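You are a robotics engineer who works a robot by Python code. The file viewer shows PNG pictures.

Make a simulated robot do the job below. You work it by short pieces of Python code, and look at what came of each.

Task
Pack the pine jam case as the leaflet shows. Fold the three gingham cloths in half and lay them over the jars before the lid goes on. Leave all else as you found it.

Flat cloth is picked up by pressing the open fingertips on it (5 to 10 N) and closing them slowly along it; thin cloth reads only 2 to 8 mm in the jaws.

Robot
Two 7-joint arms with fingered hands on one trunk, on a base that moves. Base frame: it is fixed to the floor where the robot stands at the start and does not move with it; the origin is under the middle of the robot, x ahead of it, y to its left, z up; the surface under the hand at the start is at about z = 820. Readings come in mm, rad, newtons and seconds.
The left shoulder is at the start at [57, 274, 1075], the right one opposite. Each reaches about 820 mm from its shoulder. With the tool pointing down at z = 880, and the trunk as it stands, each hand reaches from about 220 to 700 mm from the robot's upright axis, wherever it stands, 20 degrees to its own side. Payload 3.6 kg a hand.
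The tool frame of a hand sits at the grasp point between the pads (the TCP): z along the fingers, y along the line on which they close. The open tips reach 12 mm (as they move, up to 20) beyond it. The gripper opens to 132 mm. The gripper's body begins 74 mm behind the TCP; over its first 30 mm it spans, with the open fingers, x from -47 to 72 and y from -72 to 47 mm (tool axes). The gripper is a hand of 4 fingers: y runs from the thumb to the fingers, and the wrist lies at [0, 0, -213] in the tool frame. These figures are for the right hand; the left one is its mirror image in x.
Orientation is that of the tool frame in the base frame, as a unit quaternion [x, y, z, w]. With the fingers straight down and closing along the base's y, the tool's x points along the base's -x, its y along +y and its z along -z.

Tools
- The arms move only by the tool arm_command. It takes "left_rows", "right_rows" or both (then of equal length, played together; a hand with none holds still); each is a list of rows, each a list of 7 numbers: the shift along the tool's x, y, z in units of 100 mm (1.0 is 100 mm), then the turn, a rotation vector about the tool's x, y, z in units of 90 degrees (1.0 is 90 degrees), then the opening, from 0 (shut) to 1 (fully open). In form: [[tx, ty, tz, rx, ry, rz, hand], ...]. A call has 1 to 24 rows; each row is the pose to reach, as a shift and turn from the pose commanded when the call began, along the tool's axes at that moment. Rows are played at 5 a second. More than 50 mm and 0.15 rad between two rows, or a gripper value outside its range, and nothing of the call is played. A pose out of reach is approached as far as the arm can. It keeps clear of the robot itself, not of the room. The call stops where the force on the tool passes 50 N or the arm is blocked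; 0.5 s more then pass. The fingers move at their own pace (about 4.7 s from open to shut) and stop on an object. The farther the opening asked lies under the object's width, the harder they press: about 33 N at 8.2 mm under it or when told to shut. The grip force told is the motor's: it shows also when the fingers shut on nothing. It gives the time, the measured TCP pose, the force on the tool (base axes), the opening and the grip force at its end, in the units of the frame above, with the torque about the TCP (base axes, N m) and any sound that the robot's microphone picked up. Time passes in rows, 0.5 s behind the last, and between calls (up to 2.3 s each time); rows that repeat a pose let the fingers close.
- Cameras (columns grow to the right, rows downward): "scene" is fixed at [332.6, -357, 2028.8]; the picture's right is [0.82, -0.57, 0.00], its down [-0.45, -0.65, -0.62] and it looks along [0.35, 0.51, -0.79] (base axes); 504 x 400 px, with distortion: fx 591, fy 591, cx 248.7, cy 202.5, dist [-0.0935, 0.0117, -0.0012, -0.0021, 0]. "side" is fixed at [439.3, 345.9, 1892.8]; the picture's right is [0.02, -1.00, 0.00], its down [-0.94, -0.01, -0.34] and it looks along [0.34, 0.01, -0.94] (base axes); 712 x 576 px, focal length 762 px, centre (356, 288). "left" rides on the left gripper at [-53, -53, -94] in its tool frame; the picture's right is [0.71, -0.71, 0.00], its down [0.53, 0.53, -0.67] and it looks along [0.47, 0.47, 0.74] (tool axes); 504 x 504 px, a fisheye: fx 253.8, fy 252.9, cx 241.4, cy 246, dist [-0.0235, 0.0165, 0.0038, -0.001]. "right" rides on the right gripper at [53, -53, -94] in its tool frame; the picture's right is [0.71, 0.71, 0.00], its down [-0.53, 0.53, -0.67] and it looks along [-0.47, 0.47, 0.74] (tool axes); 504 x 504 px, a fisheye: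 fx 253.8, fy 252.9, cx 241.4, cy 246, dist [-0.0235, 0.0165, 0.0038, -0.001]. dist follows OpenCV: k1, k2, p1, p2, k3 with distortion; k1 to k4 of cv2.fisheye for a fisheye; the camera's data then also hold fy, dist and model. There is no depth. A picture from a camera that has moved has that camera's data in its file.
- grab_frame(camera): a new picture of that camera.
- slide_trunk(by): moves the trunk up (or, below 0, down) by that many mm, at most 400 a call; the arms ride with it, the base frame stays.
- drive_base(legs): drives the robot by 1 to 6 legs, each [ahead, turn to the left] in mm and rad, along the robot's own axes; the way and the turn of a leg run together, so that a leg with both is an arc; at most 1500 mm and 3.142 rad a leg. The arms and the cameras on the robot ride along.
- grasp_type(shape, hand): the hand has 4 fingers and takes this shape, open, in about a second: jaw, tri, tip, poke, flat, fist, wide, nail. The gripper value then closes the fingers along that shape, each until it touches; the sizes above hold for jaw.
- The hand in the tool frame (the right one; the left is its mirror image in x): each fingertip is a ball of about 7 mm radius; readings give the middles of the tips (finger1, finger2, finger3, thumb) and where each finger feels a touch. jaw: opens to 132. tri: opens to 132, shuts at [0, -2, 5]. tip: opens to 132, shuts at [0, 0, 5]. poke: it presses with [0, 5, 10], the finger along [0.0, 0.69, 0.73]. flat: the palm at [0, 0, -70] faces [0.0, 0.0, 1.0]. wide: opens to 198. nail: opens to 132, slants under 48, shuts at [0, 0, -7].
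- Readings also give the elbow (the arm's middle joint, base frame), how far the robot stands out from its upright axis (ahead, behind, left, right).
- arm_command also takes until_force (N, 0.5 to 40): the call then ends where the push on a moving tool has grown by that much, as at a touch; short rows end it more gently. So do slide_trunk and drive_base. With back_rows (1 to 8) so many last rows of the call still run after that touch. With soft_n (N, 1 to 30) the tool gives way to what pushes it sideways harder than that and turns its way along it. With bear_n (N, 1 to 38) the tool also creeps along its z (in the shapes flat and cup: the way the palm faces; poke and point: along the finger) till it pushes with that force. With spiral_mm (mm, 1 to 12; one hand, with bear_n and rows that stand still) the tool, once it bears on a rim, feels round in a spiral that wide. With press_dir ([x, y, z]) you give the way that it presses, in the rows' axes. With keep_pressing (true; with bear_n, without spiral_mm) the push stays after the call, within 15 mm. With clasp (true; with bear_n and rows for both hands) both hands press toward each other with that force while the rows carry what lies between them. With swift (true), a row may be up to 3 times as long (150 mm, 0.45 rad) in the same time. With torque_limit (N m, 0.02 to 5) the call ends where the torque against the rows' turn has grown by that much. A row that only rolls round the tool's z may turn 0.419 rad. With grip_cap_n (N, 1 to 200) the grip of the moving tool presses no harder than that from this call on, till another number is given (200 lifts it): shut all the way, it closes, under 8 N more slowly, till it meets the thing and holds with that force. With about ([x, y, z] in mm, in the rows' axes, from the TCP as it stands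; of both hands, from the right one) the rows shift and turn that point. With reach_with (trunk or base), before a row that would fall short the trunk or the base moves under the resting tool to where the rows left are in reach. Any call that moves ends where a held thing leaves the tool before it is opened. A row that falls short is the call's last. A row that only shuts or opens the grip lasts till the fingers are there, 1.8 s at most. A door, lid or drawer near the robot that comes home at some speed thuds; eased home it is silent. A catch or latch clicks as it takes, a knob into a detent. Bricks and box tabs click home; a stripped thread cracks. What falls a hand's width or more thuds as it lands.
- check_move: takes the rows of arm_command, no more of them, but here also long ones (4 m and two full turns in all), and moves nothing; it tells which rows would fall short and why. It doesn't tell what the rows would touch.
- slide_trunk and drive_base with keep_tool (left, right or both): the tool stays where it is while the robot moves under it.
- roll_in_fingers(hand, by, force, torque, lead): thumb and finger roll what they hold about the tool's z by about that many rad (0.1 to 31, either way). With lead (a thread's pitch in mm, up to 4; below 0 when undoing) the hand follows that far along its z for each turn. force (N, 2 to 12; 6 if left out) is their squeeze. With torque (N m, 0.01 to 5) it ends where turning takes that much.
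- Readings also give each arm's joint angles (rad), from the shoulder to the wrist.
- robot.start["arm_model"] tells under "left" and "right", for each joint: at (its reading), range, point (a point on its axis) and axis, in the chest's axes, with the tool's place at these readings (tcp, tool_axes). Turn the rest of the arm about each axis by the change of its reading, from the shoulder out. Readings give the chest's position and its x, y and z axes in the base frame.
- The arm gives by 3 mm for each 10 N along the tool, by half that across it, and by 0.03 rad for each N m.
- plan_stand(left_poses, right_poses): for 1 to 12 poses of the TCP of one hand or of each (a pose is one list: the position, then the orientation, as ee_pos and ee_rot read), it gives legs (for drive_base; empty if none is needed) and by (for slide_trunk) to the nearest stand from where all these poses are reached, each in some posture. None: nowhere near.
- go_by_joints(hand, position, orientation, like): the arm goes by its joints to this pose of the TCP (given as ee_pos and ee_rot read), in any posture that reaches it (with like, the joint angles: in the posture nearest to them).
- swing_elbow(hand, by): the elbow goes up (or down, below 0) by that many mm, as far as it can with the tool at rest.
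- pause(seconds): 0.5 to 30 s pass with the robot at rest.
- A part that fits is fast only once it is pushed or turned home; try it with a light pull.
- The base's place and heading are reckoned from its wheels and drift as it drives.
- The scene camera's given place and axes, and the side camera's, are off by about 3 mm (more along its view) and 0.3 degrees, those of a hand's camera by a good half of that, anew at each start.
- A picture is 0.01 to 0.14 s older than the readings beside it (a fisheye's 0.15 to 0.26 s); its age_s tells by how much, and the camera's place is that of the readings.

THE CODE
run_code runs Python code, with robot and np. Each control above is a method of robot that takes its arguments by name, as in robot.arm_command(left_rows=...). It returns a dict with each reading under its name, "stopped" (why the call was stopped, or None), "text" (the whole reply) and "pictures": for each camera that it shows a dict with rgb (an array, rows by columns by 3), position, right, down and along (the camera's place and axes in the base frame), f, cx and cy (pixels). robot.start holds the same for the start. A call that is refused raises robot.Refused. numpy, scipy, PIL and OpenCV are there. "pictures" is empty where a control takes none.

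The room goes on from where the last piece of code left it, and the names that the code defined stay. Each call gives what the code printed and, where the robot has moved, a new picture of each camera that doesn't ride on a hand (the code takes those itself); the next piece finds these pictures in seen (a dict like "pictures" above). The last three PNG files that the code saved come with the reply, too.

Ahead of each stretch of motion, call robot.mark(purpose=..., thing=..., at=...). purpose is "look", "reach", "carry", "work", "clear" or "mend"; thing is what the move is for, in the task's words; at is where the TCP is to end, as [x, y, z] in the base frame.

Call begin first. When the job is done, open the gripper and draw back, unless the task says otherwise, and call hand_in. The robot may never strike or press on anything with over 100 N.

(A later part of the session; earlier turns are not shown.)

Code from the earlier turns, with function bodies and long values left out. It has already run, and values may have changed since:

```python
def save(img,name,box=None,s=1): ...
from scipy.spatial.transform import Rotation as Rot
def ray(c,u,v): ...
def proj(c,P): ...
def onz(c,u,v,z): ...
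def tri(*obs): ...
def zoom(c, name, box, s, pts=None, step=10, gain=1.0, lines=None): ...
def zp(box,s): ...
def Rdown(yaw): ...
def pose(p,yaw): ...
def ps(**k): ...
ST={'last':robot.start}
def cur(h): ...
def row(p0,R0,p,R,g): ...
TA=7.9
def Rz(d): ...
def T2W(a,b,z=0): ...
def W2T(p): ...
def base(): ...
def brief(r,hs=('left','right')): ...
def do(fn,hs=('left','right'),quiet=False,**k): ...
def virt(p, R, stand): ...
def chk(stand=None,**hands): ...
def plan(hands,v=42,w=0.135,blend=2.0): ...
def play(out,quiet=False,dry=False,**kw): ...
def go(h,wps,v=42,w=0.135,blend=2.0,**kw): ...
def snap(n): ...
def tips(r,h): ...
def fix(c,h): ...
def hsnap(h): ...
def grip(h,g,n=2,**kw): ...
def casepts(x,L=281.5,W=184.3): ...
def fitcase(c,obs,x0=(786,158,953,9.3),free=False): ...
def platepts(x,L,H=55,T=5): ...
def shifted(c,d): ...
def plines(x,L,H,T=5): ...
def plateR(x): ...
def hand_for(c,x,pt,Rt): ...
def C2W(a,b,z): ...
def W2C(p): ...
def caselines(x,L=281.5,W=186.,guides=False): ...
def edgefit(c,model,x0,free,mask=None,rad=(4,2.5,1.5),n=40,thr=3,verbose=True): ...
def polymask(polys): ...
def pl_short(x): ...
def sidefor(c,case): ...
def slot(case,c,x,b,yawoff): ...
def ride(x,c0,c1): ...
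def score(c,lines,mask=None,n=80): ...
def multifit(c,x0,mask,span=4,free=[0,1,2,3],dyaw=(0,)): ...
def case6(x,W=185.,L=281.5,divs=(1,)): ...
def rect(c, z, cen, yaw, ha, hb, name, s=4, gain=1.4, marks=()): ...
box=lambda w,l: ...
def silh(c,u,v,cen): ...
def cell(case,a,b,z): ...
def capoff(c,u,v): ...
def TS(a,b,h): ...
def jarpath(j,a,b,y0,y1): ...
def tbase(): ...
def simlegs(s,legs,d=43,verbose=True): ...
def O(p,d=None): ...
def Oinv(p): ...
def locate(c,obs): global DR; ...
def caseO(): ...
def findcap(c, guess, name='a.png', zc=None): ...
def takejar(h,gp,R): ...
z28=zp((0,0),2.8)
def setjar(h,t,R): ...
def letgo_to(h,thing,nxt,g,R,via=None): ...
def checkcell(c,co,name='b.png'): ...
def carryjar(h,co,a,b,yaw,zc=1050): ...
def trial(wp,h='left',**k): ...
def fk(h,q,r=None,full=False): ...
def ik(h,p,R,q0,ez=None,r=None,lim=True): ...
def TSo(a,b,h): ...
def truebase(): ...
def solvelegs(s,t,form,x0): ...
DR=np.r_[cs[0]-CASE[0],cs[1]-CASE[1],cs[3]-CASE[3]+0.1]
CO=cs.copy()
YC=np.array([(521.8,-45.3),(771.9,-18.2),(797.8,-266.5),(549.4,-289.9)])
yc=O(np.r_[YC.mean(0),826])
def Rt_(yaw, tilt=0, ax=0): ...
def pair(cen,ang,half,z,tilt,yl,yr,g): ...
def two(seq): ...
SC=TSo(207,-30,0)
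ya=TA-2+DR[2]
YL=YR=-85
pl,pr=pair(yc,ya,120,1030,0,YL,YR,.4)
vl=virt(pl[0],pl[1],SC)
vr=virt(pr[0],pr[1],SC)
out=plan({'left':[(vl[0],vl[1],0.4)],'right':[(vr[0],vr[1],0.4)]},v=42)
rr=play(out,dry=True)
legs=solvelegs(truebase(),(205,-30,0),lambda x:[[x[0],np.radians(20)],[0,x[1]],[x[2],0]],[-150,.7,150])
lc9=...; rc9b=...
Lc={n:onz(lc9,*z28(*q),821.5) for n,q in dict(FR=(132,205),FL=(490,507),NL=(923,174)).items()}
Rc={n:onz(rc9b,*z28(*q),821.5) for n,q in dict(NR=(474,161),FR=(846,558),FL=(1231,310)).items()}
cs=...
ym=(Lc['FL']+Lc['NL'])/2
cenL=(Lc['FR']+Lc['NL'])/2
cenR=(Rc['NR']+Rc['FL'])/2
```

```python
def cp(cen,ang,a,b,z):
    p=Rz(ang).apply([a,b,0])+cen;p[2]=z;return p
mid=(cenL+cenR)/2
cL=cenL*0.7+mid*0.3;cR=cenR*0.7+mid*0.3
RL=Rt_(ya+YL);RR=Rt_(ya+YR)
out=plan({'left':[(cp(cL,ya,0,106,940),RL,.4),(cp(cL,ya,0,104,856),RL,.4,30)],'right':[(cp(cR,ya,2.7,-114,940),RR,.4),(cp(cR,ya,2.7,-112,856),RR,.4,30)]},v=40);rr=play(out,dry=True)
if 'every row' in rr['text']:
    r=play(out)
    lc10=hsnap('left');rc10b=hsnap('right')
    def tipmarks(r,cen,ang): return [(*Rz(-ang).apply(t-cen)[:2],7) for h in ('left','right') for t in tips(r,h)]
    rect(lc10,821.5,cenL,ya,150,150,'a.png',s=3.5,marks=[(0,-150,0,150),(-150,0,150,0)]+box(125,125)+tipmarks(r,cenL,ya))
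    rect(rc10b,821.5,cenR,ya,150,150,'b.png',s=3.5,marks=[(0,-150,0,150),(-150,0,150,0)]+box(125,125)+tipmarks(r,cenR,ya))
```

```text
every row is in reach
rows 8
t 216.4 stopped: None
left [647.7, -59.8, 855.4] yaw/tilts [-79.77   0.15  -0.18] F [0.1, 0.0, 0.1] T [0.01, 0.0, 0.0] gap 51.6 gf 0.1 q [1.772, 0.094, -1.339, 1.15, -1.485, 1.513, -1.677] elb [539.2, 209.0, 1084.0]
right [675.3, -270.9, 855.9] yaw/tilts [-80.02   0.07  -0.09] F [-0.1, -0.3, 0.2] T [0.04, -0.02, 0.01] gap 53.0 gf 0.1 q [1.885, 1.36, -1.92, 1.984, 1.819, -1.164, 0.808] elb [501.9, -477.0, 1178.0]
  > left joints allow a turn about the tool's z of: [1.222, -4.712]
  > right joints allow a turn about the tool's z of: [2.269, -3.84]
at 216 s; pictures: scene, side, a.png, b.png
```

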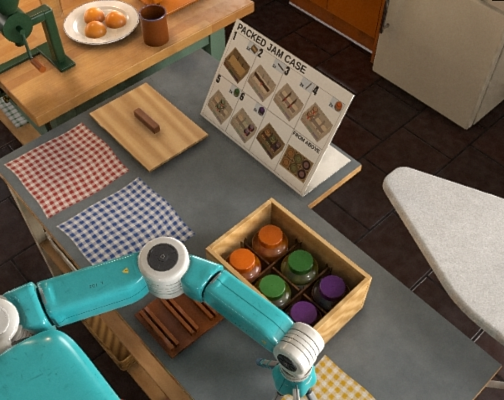

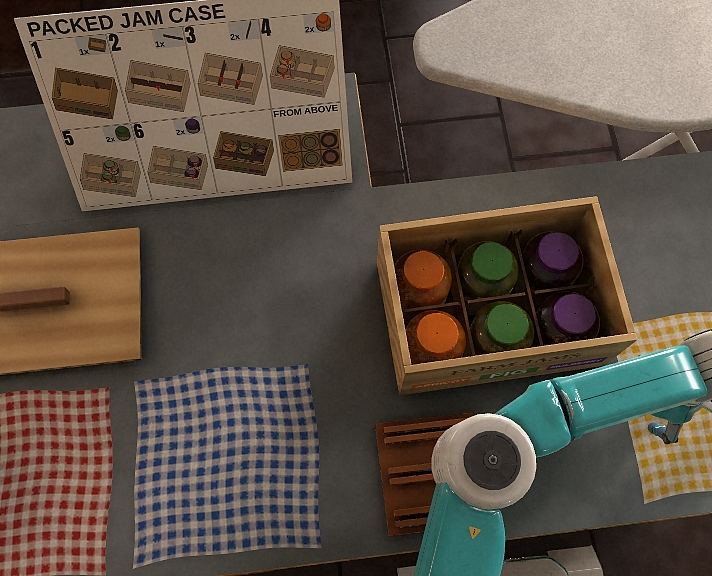

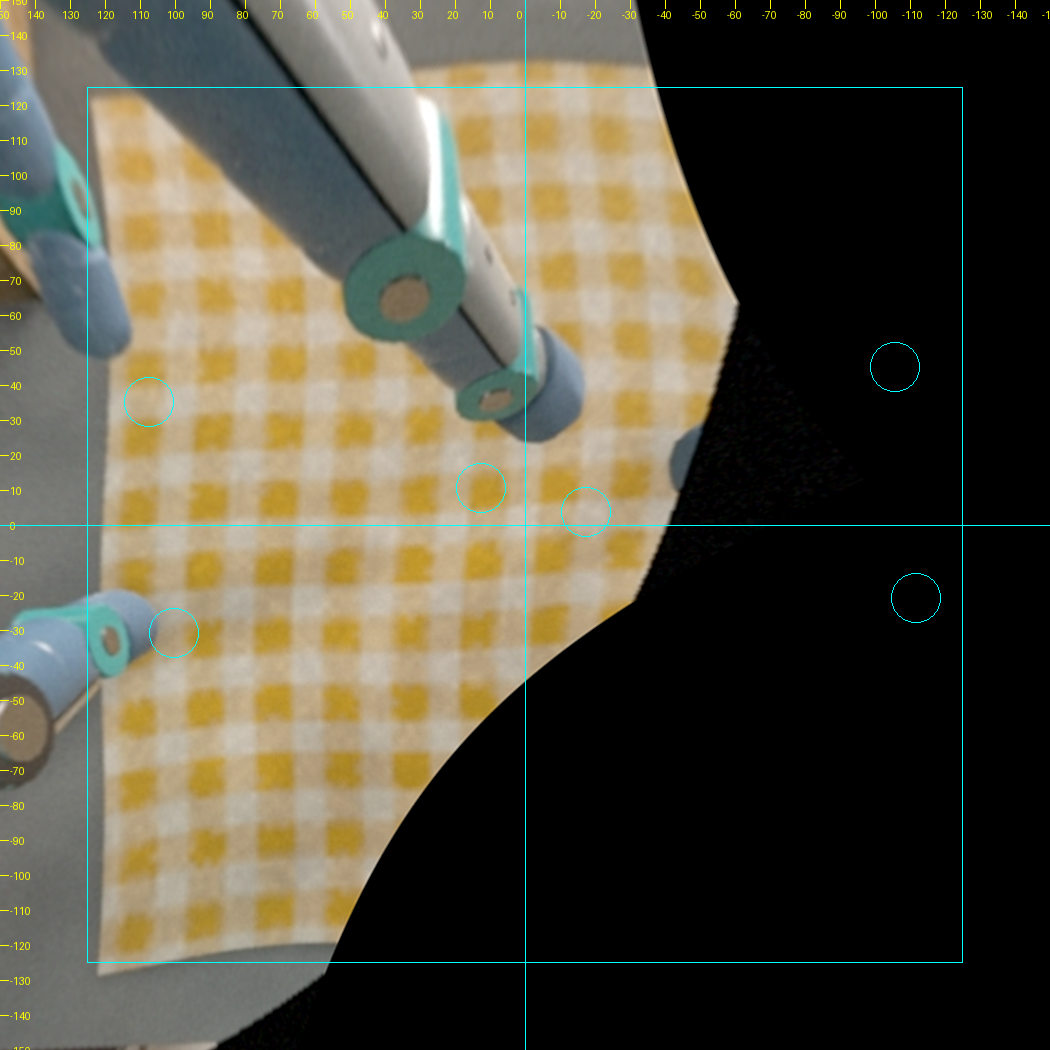

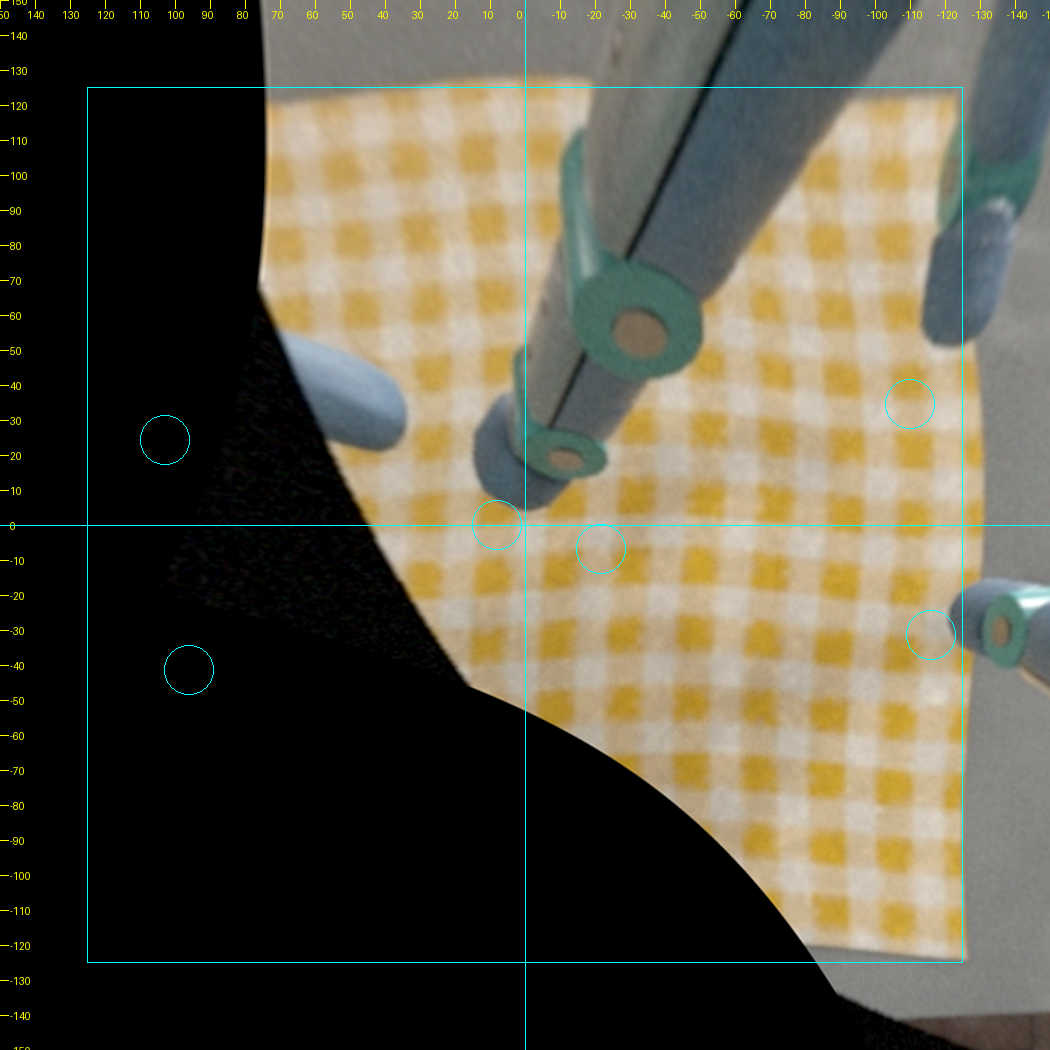

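```python
pl=cur('left')[0]+Rz(ya).apply([-4,-2,0]);pr=cur('right')[0]+Rz(ya).apply([-1.5,2,0]);pl[2]=pr[2]=837
play(plan({'left':[(pl,RL,.4)],'right':[(pr,RR,.4)]},v=10,blend=1),quiet=True)
def pinch(n=7,g0=0.4,k=12,hs=('left','right')):
    rows=[[0,0,0,0,0,0,g0]]*4+[[0,0,0,0,0,0,float(g)] for g in np.linspace(g0,0,k+1)[1:]]+[[0,0,0,0,0,0,0]]*2
    r=do(robot.arm_command,**{h+'_rows':rows for h in hs},bear_n=n)
    for h in hs: ST['g_'+h]=0
    print(r['left_fingertips'],r['right_fingertips']);return r
r=pinch()
lc11=hsnap('left');rc11b=hsnap('right');zoom(lc11,'a.png',(0,0,504,400),2.6,gain=1.3,step=20);zoom(rc11b,'b.png',(0,0,504,400),2.6,gain=1.3,step=20)
```

```text
t 219.3 stopped: stopped in row 6 (left hand): the held thing left the tool; the commanded pose is now the measured one
left [644.5, -62.1, 832.4] yaw/tilts [-80.67  -0.24   0.1 ] F [2.1, 0.2, 5.8] T [0.03, 0.03, -0.02] gap 40.8 gf 0.3 q [1.742, 0.075, -1.37, 1.155, -1.515, 1.478, -1.677] elb [539.1, 206.0, 1072.1]
right [672.9, -268.6, 826.7] yaw/tilts [-80.59   0.07  -0.09] F [0.2, -0.2, 1.3] T [0.03, 0.0, 0.0] gap 15.0 gf 12.6 q [1.824, 1.33, -1.934, 1.988, 1.763, -1.103, 0.85] elb [510.9, -474.0, 1166.0]
  > left_mean force: [-0.2, 0.82, 3.58]
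  > right_mean force: [0.21, -0.14, 2.1]
  > left joints allow a turn about the tool's z of: [1.222, -4.712]
  > right joints allow a turn about the tool's z of: [2.094, -3.84]
  > stopped in row 6 (left hand): the held thing left the tool; the commanded pose is now the measured one
[[-93.8, 0.9, -6.8], [0.6, 25.6, 3.3], [96.0, 0.2, -8.8], [0.3, -23.9, 3.6]] [[83.7, -0.1, 0.0], [-0.3, 3.6, -2.4], [-84.2, -0.4, -0.8], [-0.1, -10.6, 0.4]]
at 220 s; pictures: scene, side, a.png, b.png
```

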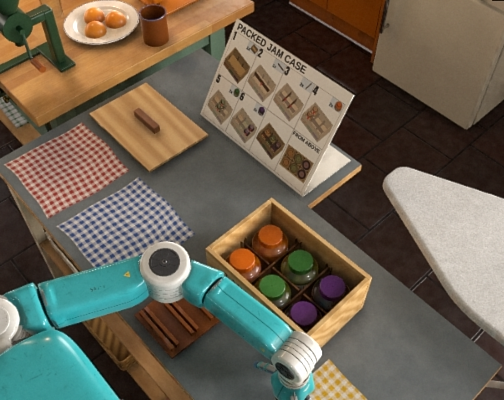

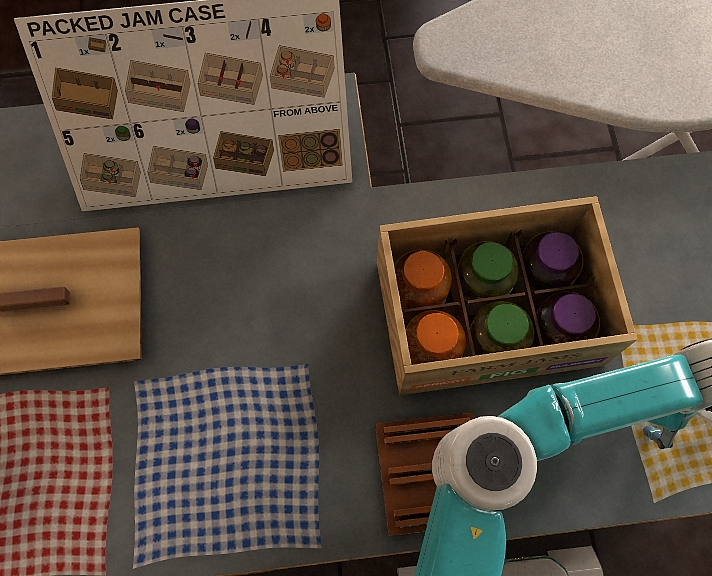

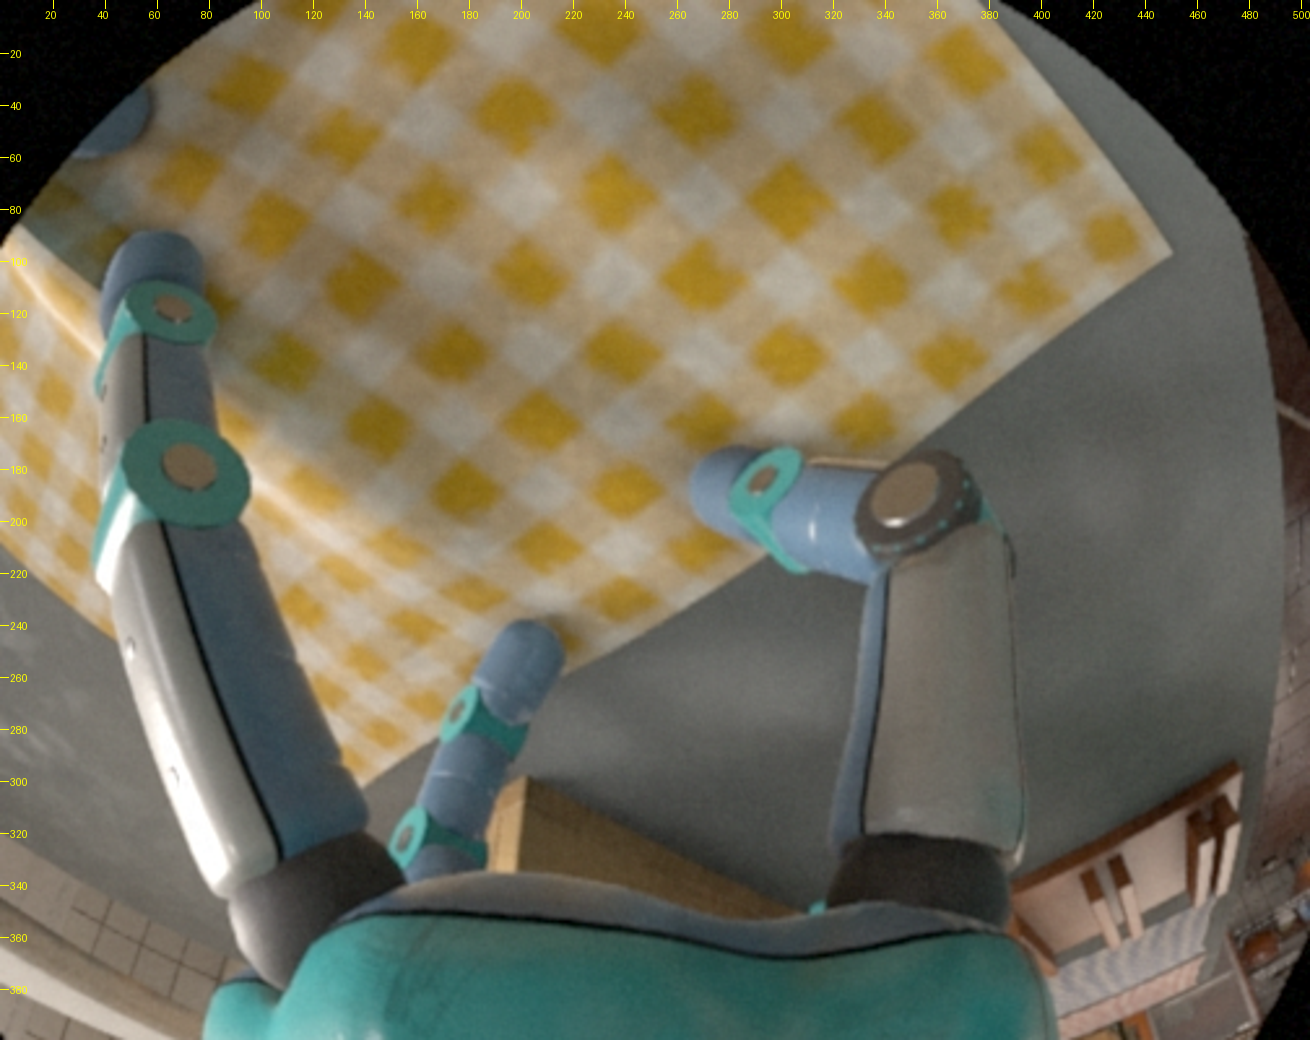

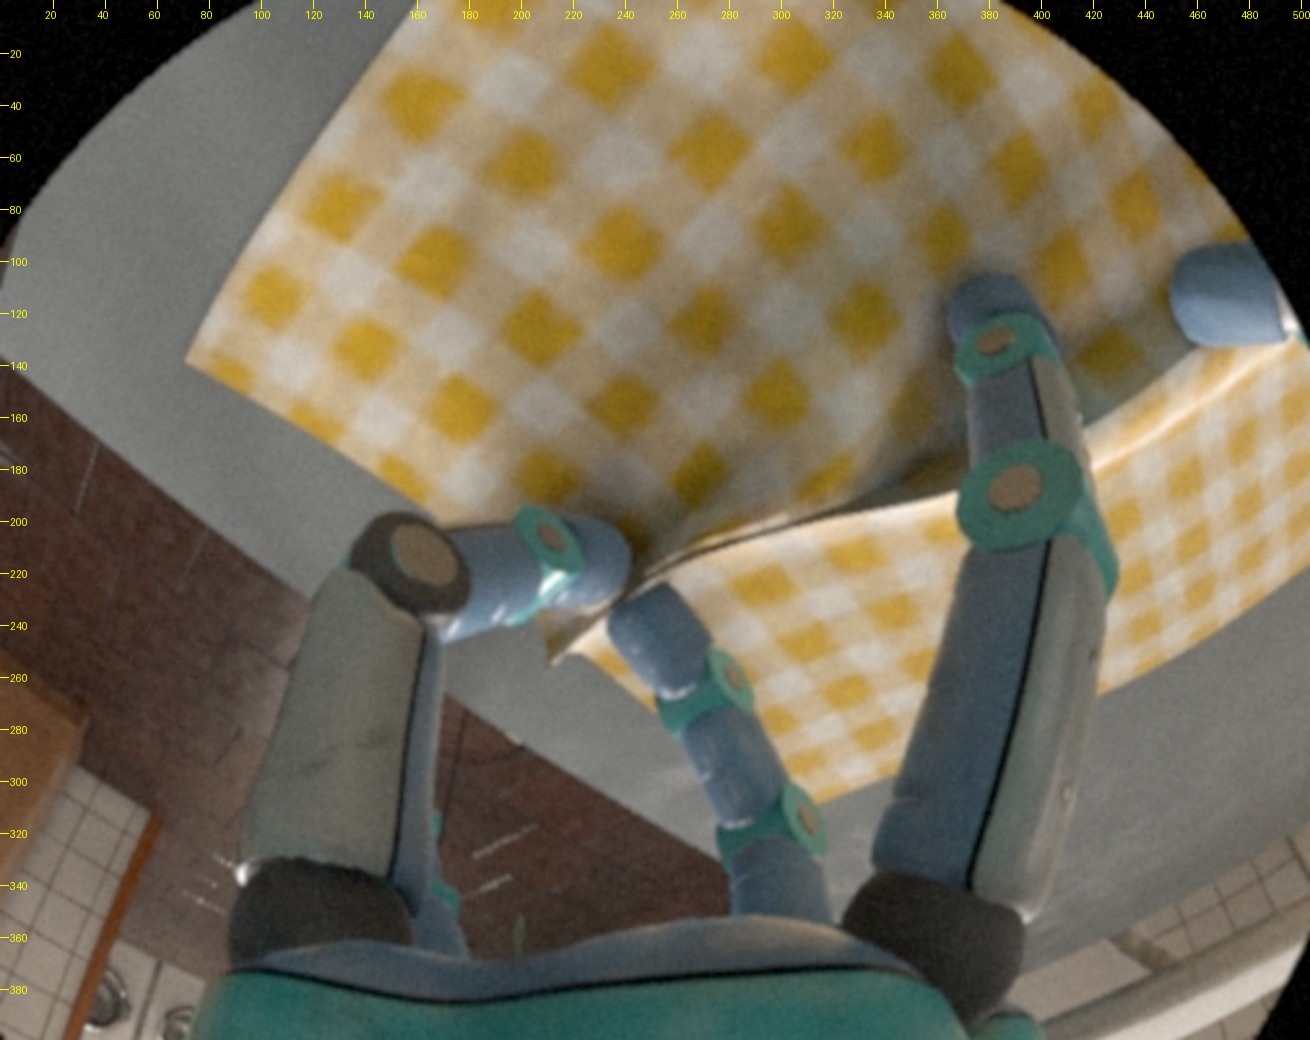

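```python
r=do(robot.pause,seconds=0.5) if False else ST['last']
print(r['text'])
rect(lc11,821.5,cenL,ya,150,150,'a.png',s=3.5,marks=[(0,-150,0,150),(-150,0,150,0)]+box(125,125)+tipmarks(r,cenL,ya))
rect(rc11b,821.5,cenR,ya,150,150,'b.png',s=3.5,marks=[(0,-150,0,150),(-150,0,150,0)]+box(125,125)+tipmarks(r,cenR,ya))
```

```text
time: 219.3
left_ee_pos: [644.5, -62.1, 832.4]
left_ee_rot: [0.647, 0.762, 0.002, 0.001]
left_wrist_force: [2.1, 0.2, 5.8]
left_mean force: [-0.2, 0.82, 3.58]
left_ft_torque: [0.03, 0.03, -0.02]
left_finger_gap: 40.8
left_finger_force: 0.3
left_shape: tip
left_fingertips: [[-93.8, 0.9, -6.8], [0.6, 25.6, 3.3], [96.0, 0.2, -8.8], [0.3, -23.9, 3.6]]
left_joint angles: [1.742, 0.075, -1.37, 1.155, -1.515, 1.478, -1.677]
left_elbow: [539.1, 206.0, 1072.1]
right_ee_pos: [672.9, -268.6, 826.7]
right_ee_rot: [0.647, 0.763, -0.001, 0.0]
right_wrist_force: [0.2, -0.2, 1.3]
right_mean force: [0.21, -0.14, 2.1]
right_ft_torque: [0.03, 0.0, 0.0]
right_finger_gap: 15.0
right_finger_force: 12.6
right_shape: tip
right_fingertips: [[83.7, -0.1, 0.0], [-0.3, 3.6, -2.4], [-84.2, -0.4, -0.8], [-0.1, -10.6, 0.4]]
right_joint angles: [1.824, 1.33, -1.934, 1.988, 1.763, -1.103, 0.85]
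right_elbow: [510.9, -474.0, 1166.0]
left joints allow a turn about the tool's z of: [1.222, -4.712]
right joints allow a turn about the tool's z of: [2.094, -3.84]
trunk travel left (down, up): [-326.0, 350.0]
robot x, y, heading: [209.0, 2.6, 0.115]
stands out: [490.0, 260.0, 350.0, 580.0]
chest position: [225.9, 3.0, 1049.0]
chest axes: [[0.9904, 0.1142, -0.0779], [-0.1145, 0.9934, -0.0001], [0.0774, 0.009, 0.997]]
stopped in row 6 (left hand): the held thing left the tool; the commanded pose is now the measured one
at 220 s; pictures: a.png, b.png
```

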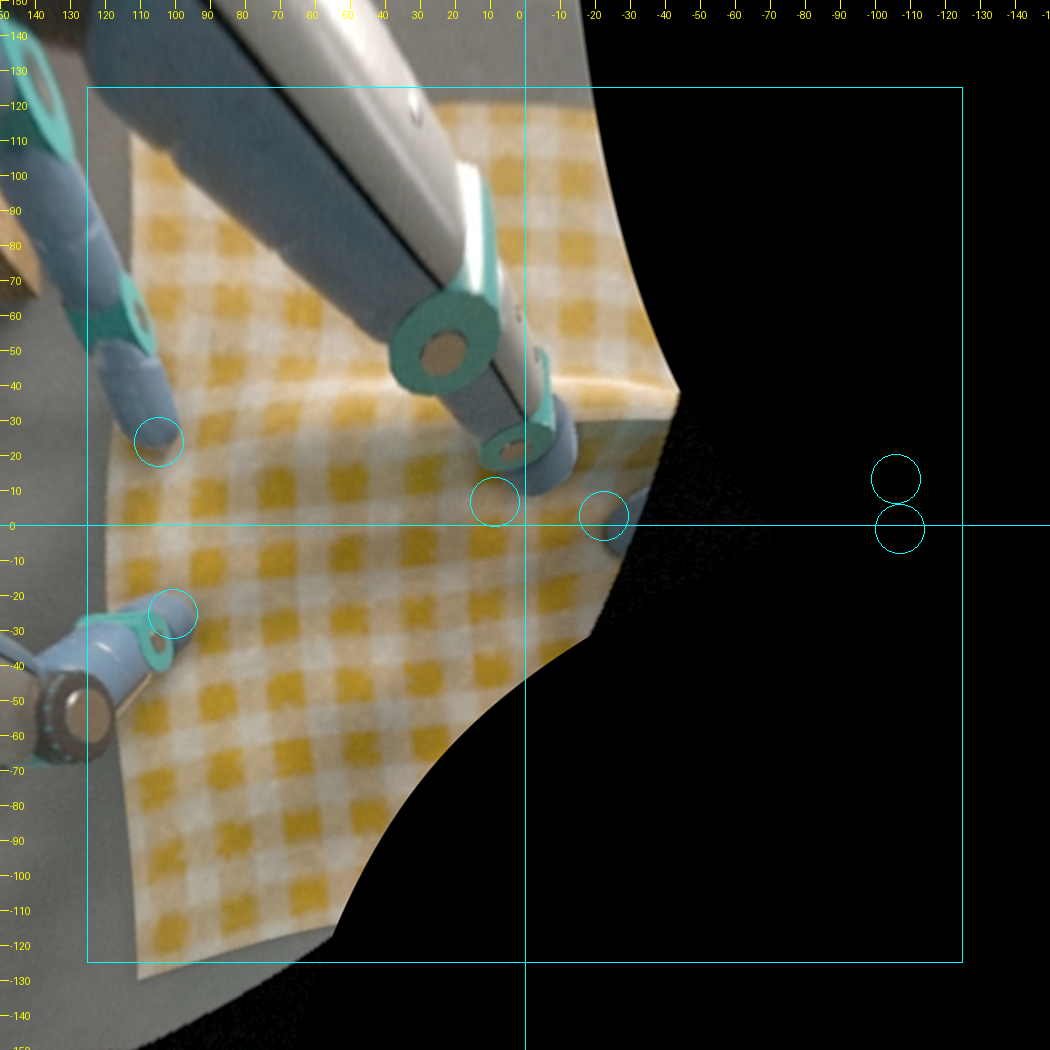

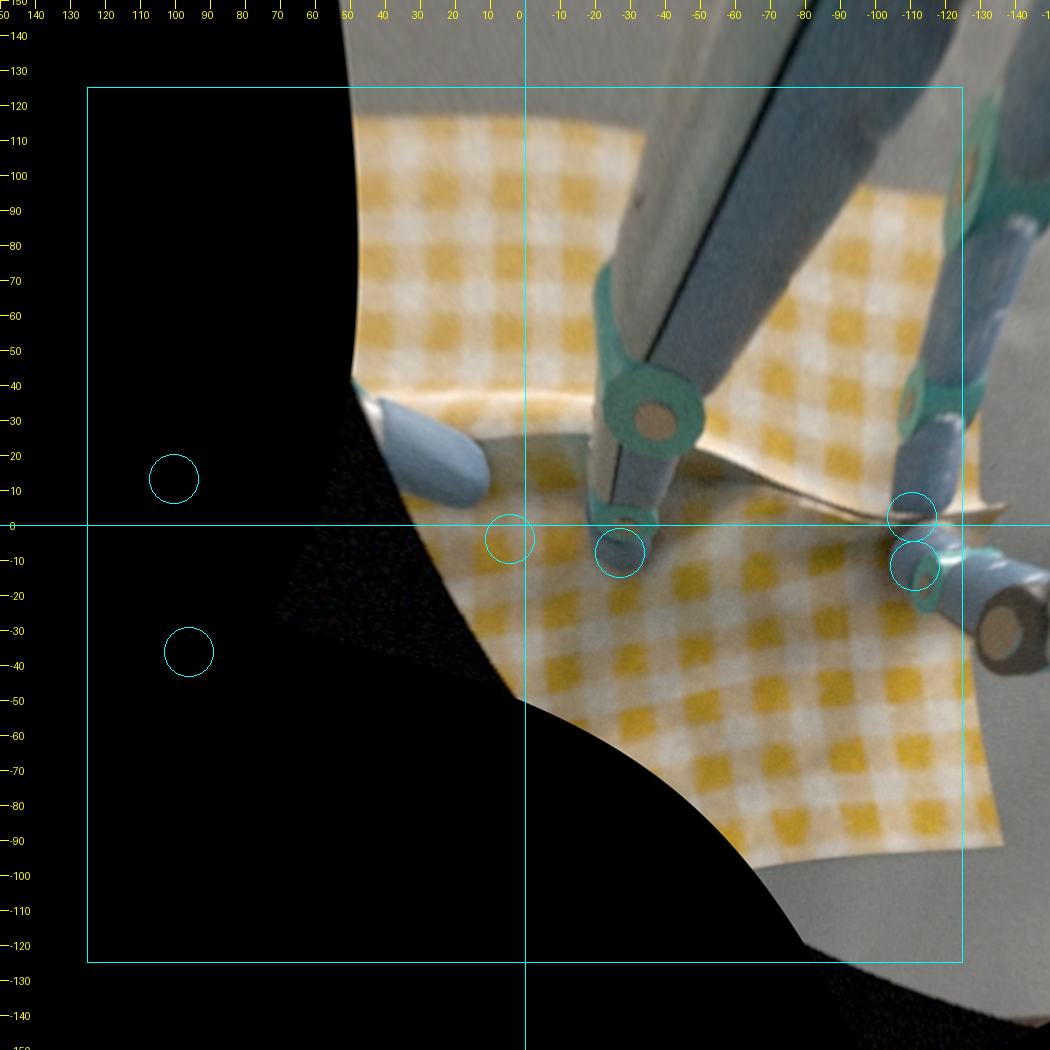

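```python
r=grip('right',0.0,1)
rows=[[0,0,0,0,0,0,float(g)] for g in np.linspace(0.3,0,9)]+[[0,0,0,0,0,0,0]]
r=do(robot.arm_command,left_rows=rows,bear_n=5);ST['g_left']=0
print(r['left_fingertips'],r['right_fingertips'])
lc12=hsnap('left');rc12b=hsnap('right');zoom(lc12,'a.png',(0,0,504,400),2.6,gain=1.3,step=20);zoom(rc12b,'b.png',(0,0,504,400),2.6,gain=1.3,step=20)
```

```text
t 220.8 stopped: None
right [672.8, -267.8, 828.9] yaw/tilts [-80.59   0.09   0.07] F [-1.5, 1.2, 3.8] T [0.01, -0.12, -0.01] gap 9.8 gf 32.7 q [1.827, 1.33, -1.93, 1.988, 1.766, -1.107, 0.846] elb [511.0, -474.2, 1167.1]
  > left_mean force: [0.28, 0.37, 7.7]
  > right_mean force: [-0.29, 0.15, 4.1]
  > right joints allow a turn about the tool's z of: [2.094, -3.84]
right [[78.2, 0.2, 3.0], [0.2, 4.7, 1.8], [-79.1, -0.1, 2.6], [0.2, -6.2, 3.4]]
t 223.9 stopped: stopped in row 8 (left hand): the held thing left the tool; the commanded pose is now the measured one
left [642.7, -62.0, 832.7] yaw/tilts [-80.76  -0.06   0.25] F [-1.8, 0.6, 5.6] T [0.03, 0.08, -0.03] gap 8.5 gf 8.6 q [1.742, 0.075, -1.37, 1.159, -1.511, 1.48, -1.676] elb [539.1, 206.0, 1072.1]
right [672.7, -268.5, 829.5] yaw/tilts [-80.59   0.16  -0.01] F [-0.6, -0.1, 1.2] T [0.03, 0.01, 0.0] gap 9.9 gf 33.1 q [1.829, 1.332, -1.93, 1.988, 1.768, -1.11, 0.846] elb [511.0, -474.2, 1167.1]
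  > left_mean force: [-0.58, 0.41, 4.9]
  > right_mean force: [0.6, 0.34, 4.35]
  > left joints allow a turn about the tool's z of: [1.222, -4.712]
  > stopped in row 8 (left hand): the held thing left the tool; the commanded pose is now the measured one
[[-94.9, 0.1, -9.1], [0.2, 7.9, 3.9], [95.4, 0.1, -8.6], [-0.7, -12.0, 4.3]] [[74.7, 0.2, 4.1], [0.0, 4.5, 1.0], [-74.9, -0.4, 4.5], [0.2, -6.2, 3.4]]
at 224 s; pictures: scene, side, a.png, b.png
```

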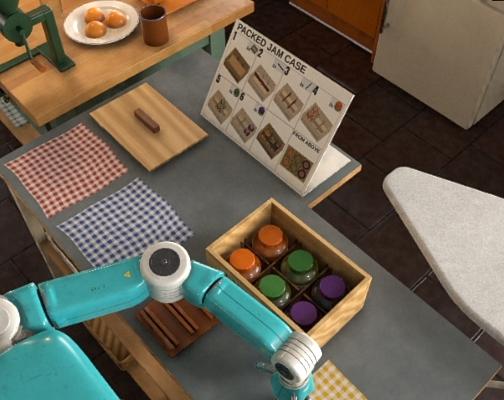

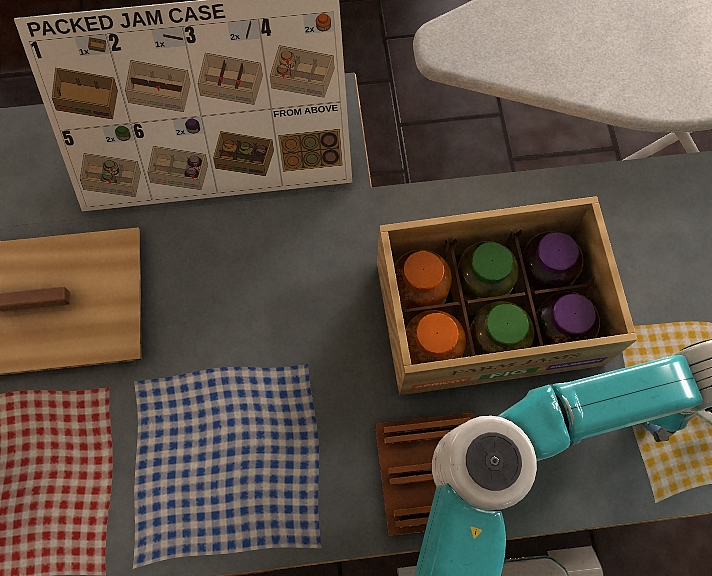

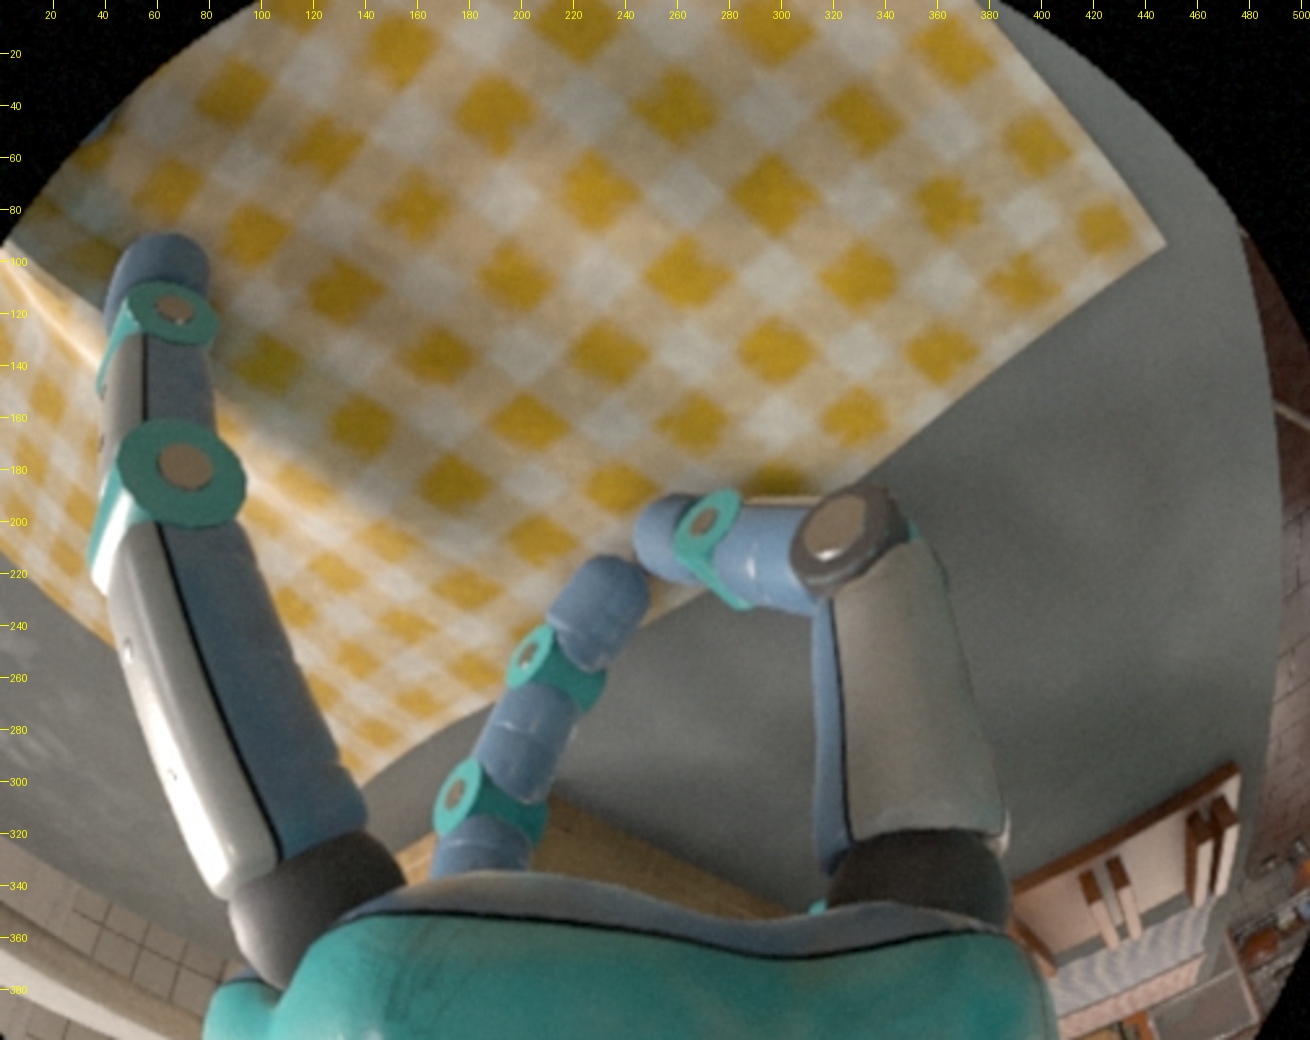

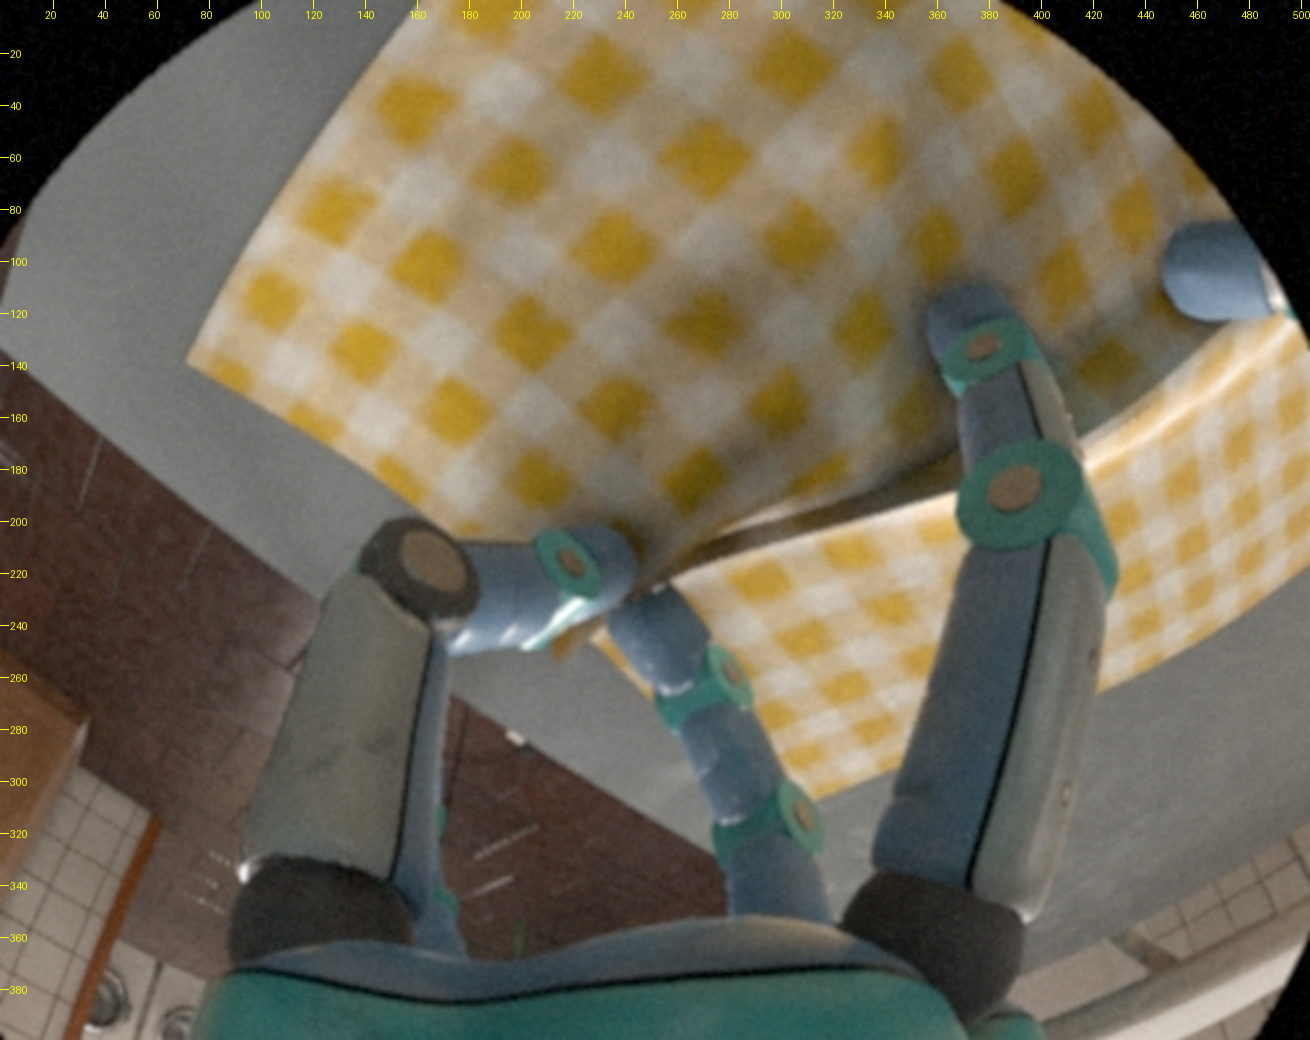

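```python
robot.mark(purpose='mend',thing='yellow gingham cloth',at=list(cur('left')[0]))
ST['g_left']=0.065
pl,pr=cur('left')[0],cur('right')[0]
r=play(plan({'left':[(pl+[0,0,12],RL,.1),(pl+[0,0,22],RL,.52)],'right':[(pr+[0,0,8],RR,0),(pr+[0,0,26],RR,0)]},v=8,blend=1.5))
print(r['left_fingertips'],r['right_fingertips'])
lc13=hsnap('left');rc13b=hsnap('right');zoom(lc13,'a.png',(0,0,504,400),2.6,gain=1.3,step=20);zoom(rc13b,'b.png',(0,0,504,400),2.6,gain=1.3,step=20)
rect(lc13,821.5,cenL,ya,150,150,'c.png',s=3.5,marks=[(0,-150,0,150),(-150,0,150,0)]+box(125,125)+tipmarks(r,cenL,ya))
```

```text
rows 12
t 226.8 stopped: None
left [643.2, -62.0, 851.9] yaw/tilts [-80.34   0.01   0.16] F [0.0, -0.1, -0.1] T [0.03, -0.01, -0.01] gap 67.6 gf 0.0 q [1.772, 0.087, -1.346, 1.162, -1.489, 1.508, -1.667] elb [539.0, 207.0, 1083.0]
right [673.1, -268.3, 855.6] yaw/tilts [-80.1    0.16  -0.01] F [-0.3, -0.1, -0.1] T [0.04, -0.05, 0.0] gap 9.8 gf 33.0 q [1.869, 1.358, -1.899, 1.991, 1.812, -1.173, 0.822] elb [502.9, -477.0, 1176.0]
  > left joints allow a turn about the tool's z of: [1.222, -4.712]
  > right joints allow a turn about the tool's z of: [2.269, -3.84]
[[-95.9, -0.4, -10.0], [0.8, 40.3, 4.7], [96.2, 0.3, -9.6], [-0.7, -41.5, 6.1]] [[74.7, 0.2, 4.1], [0.0, 4.5, 1.0], [-74.9, -0.4, 4.5], [-0.3, -7.6, 3.4]]
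at 227 s; pictures: scene, side, a.png, b.png, c.png
```

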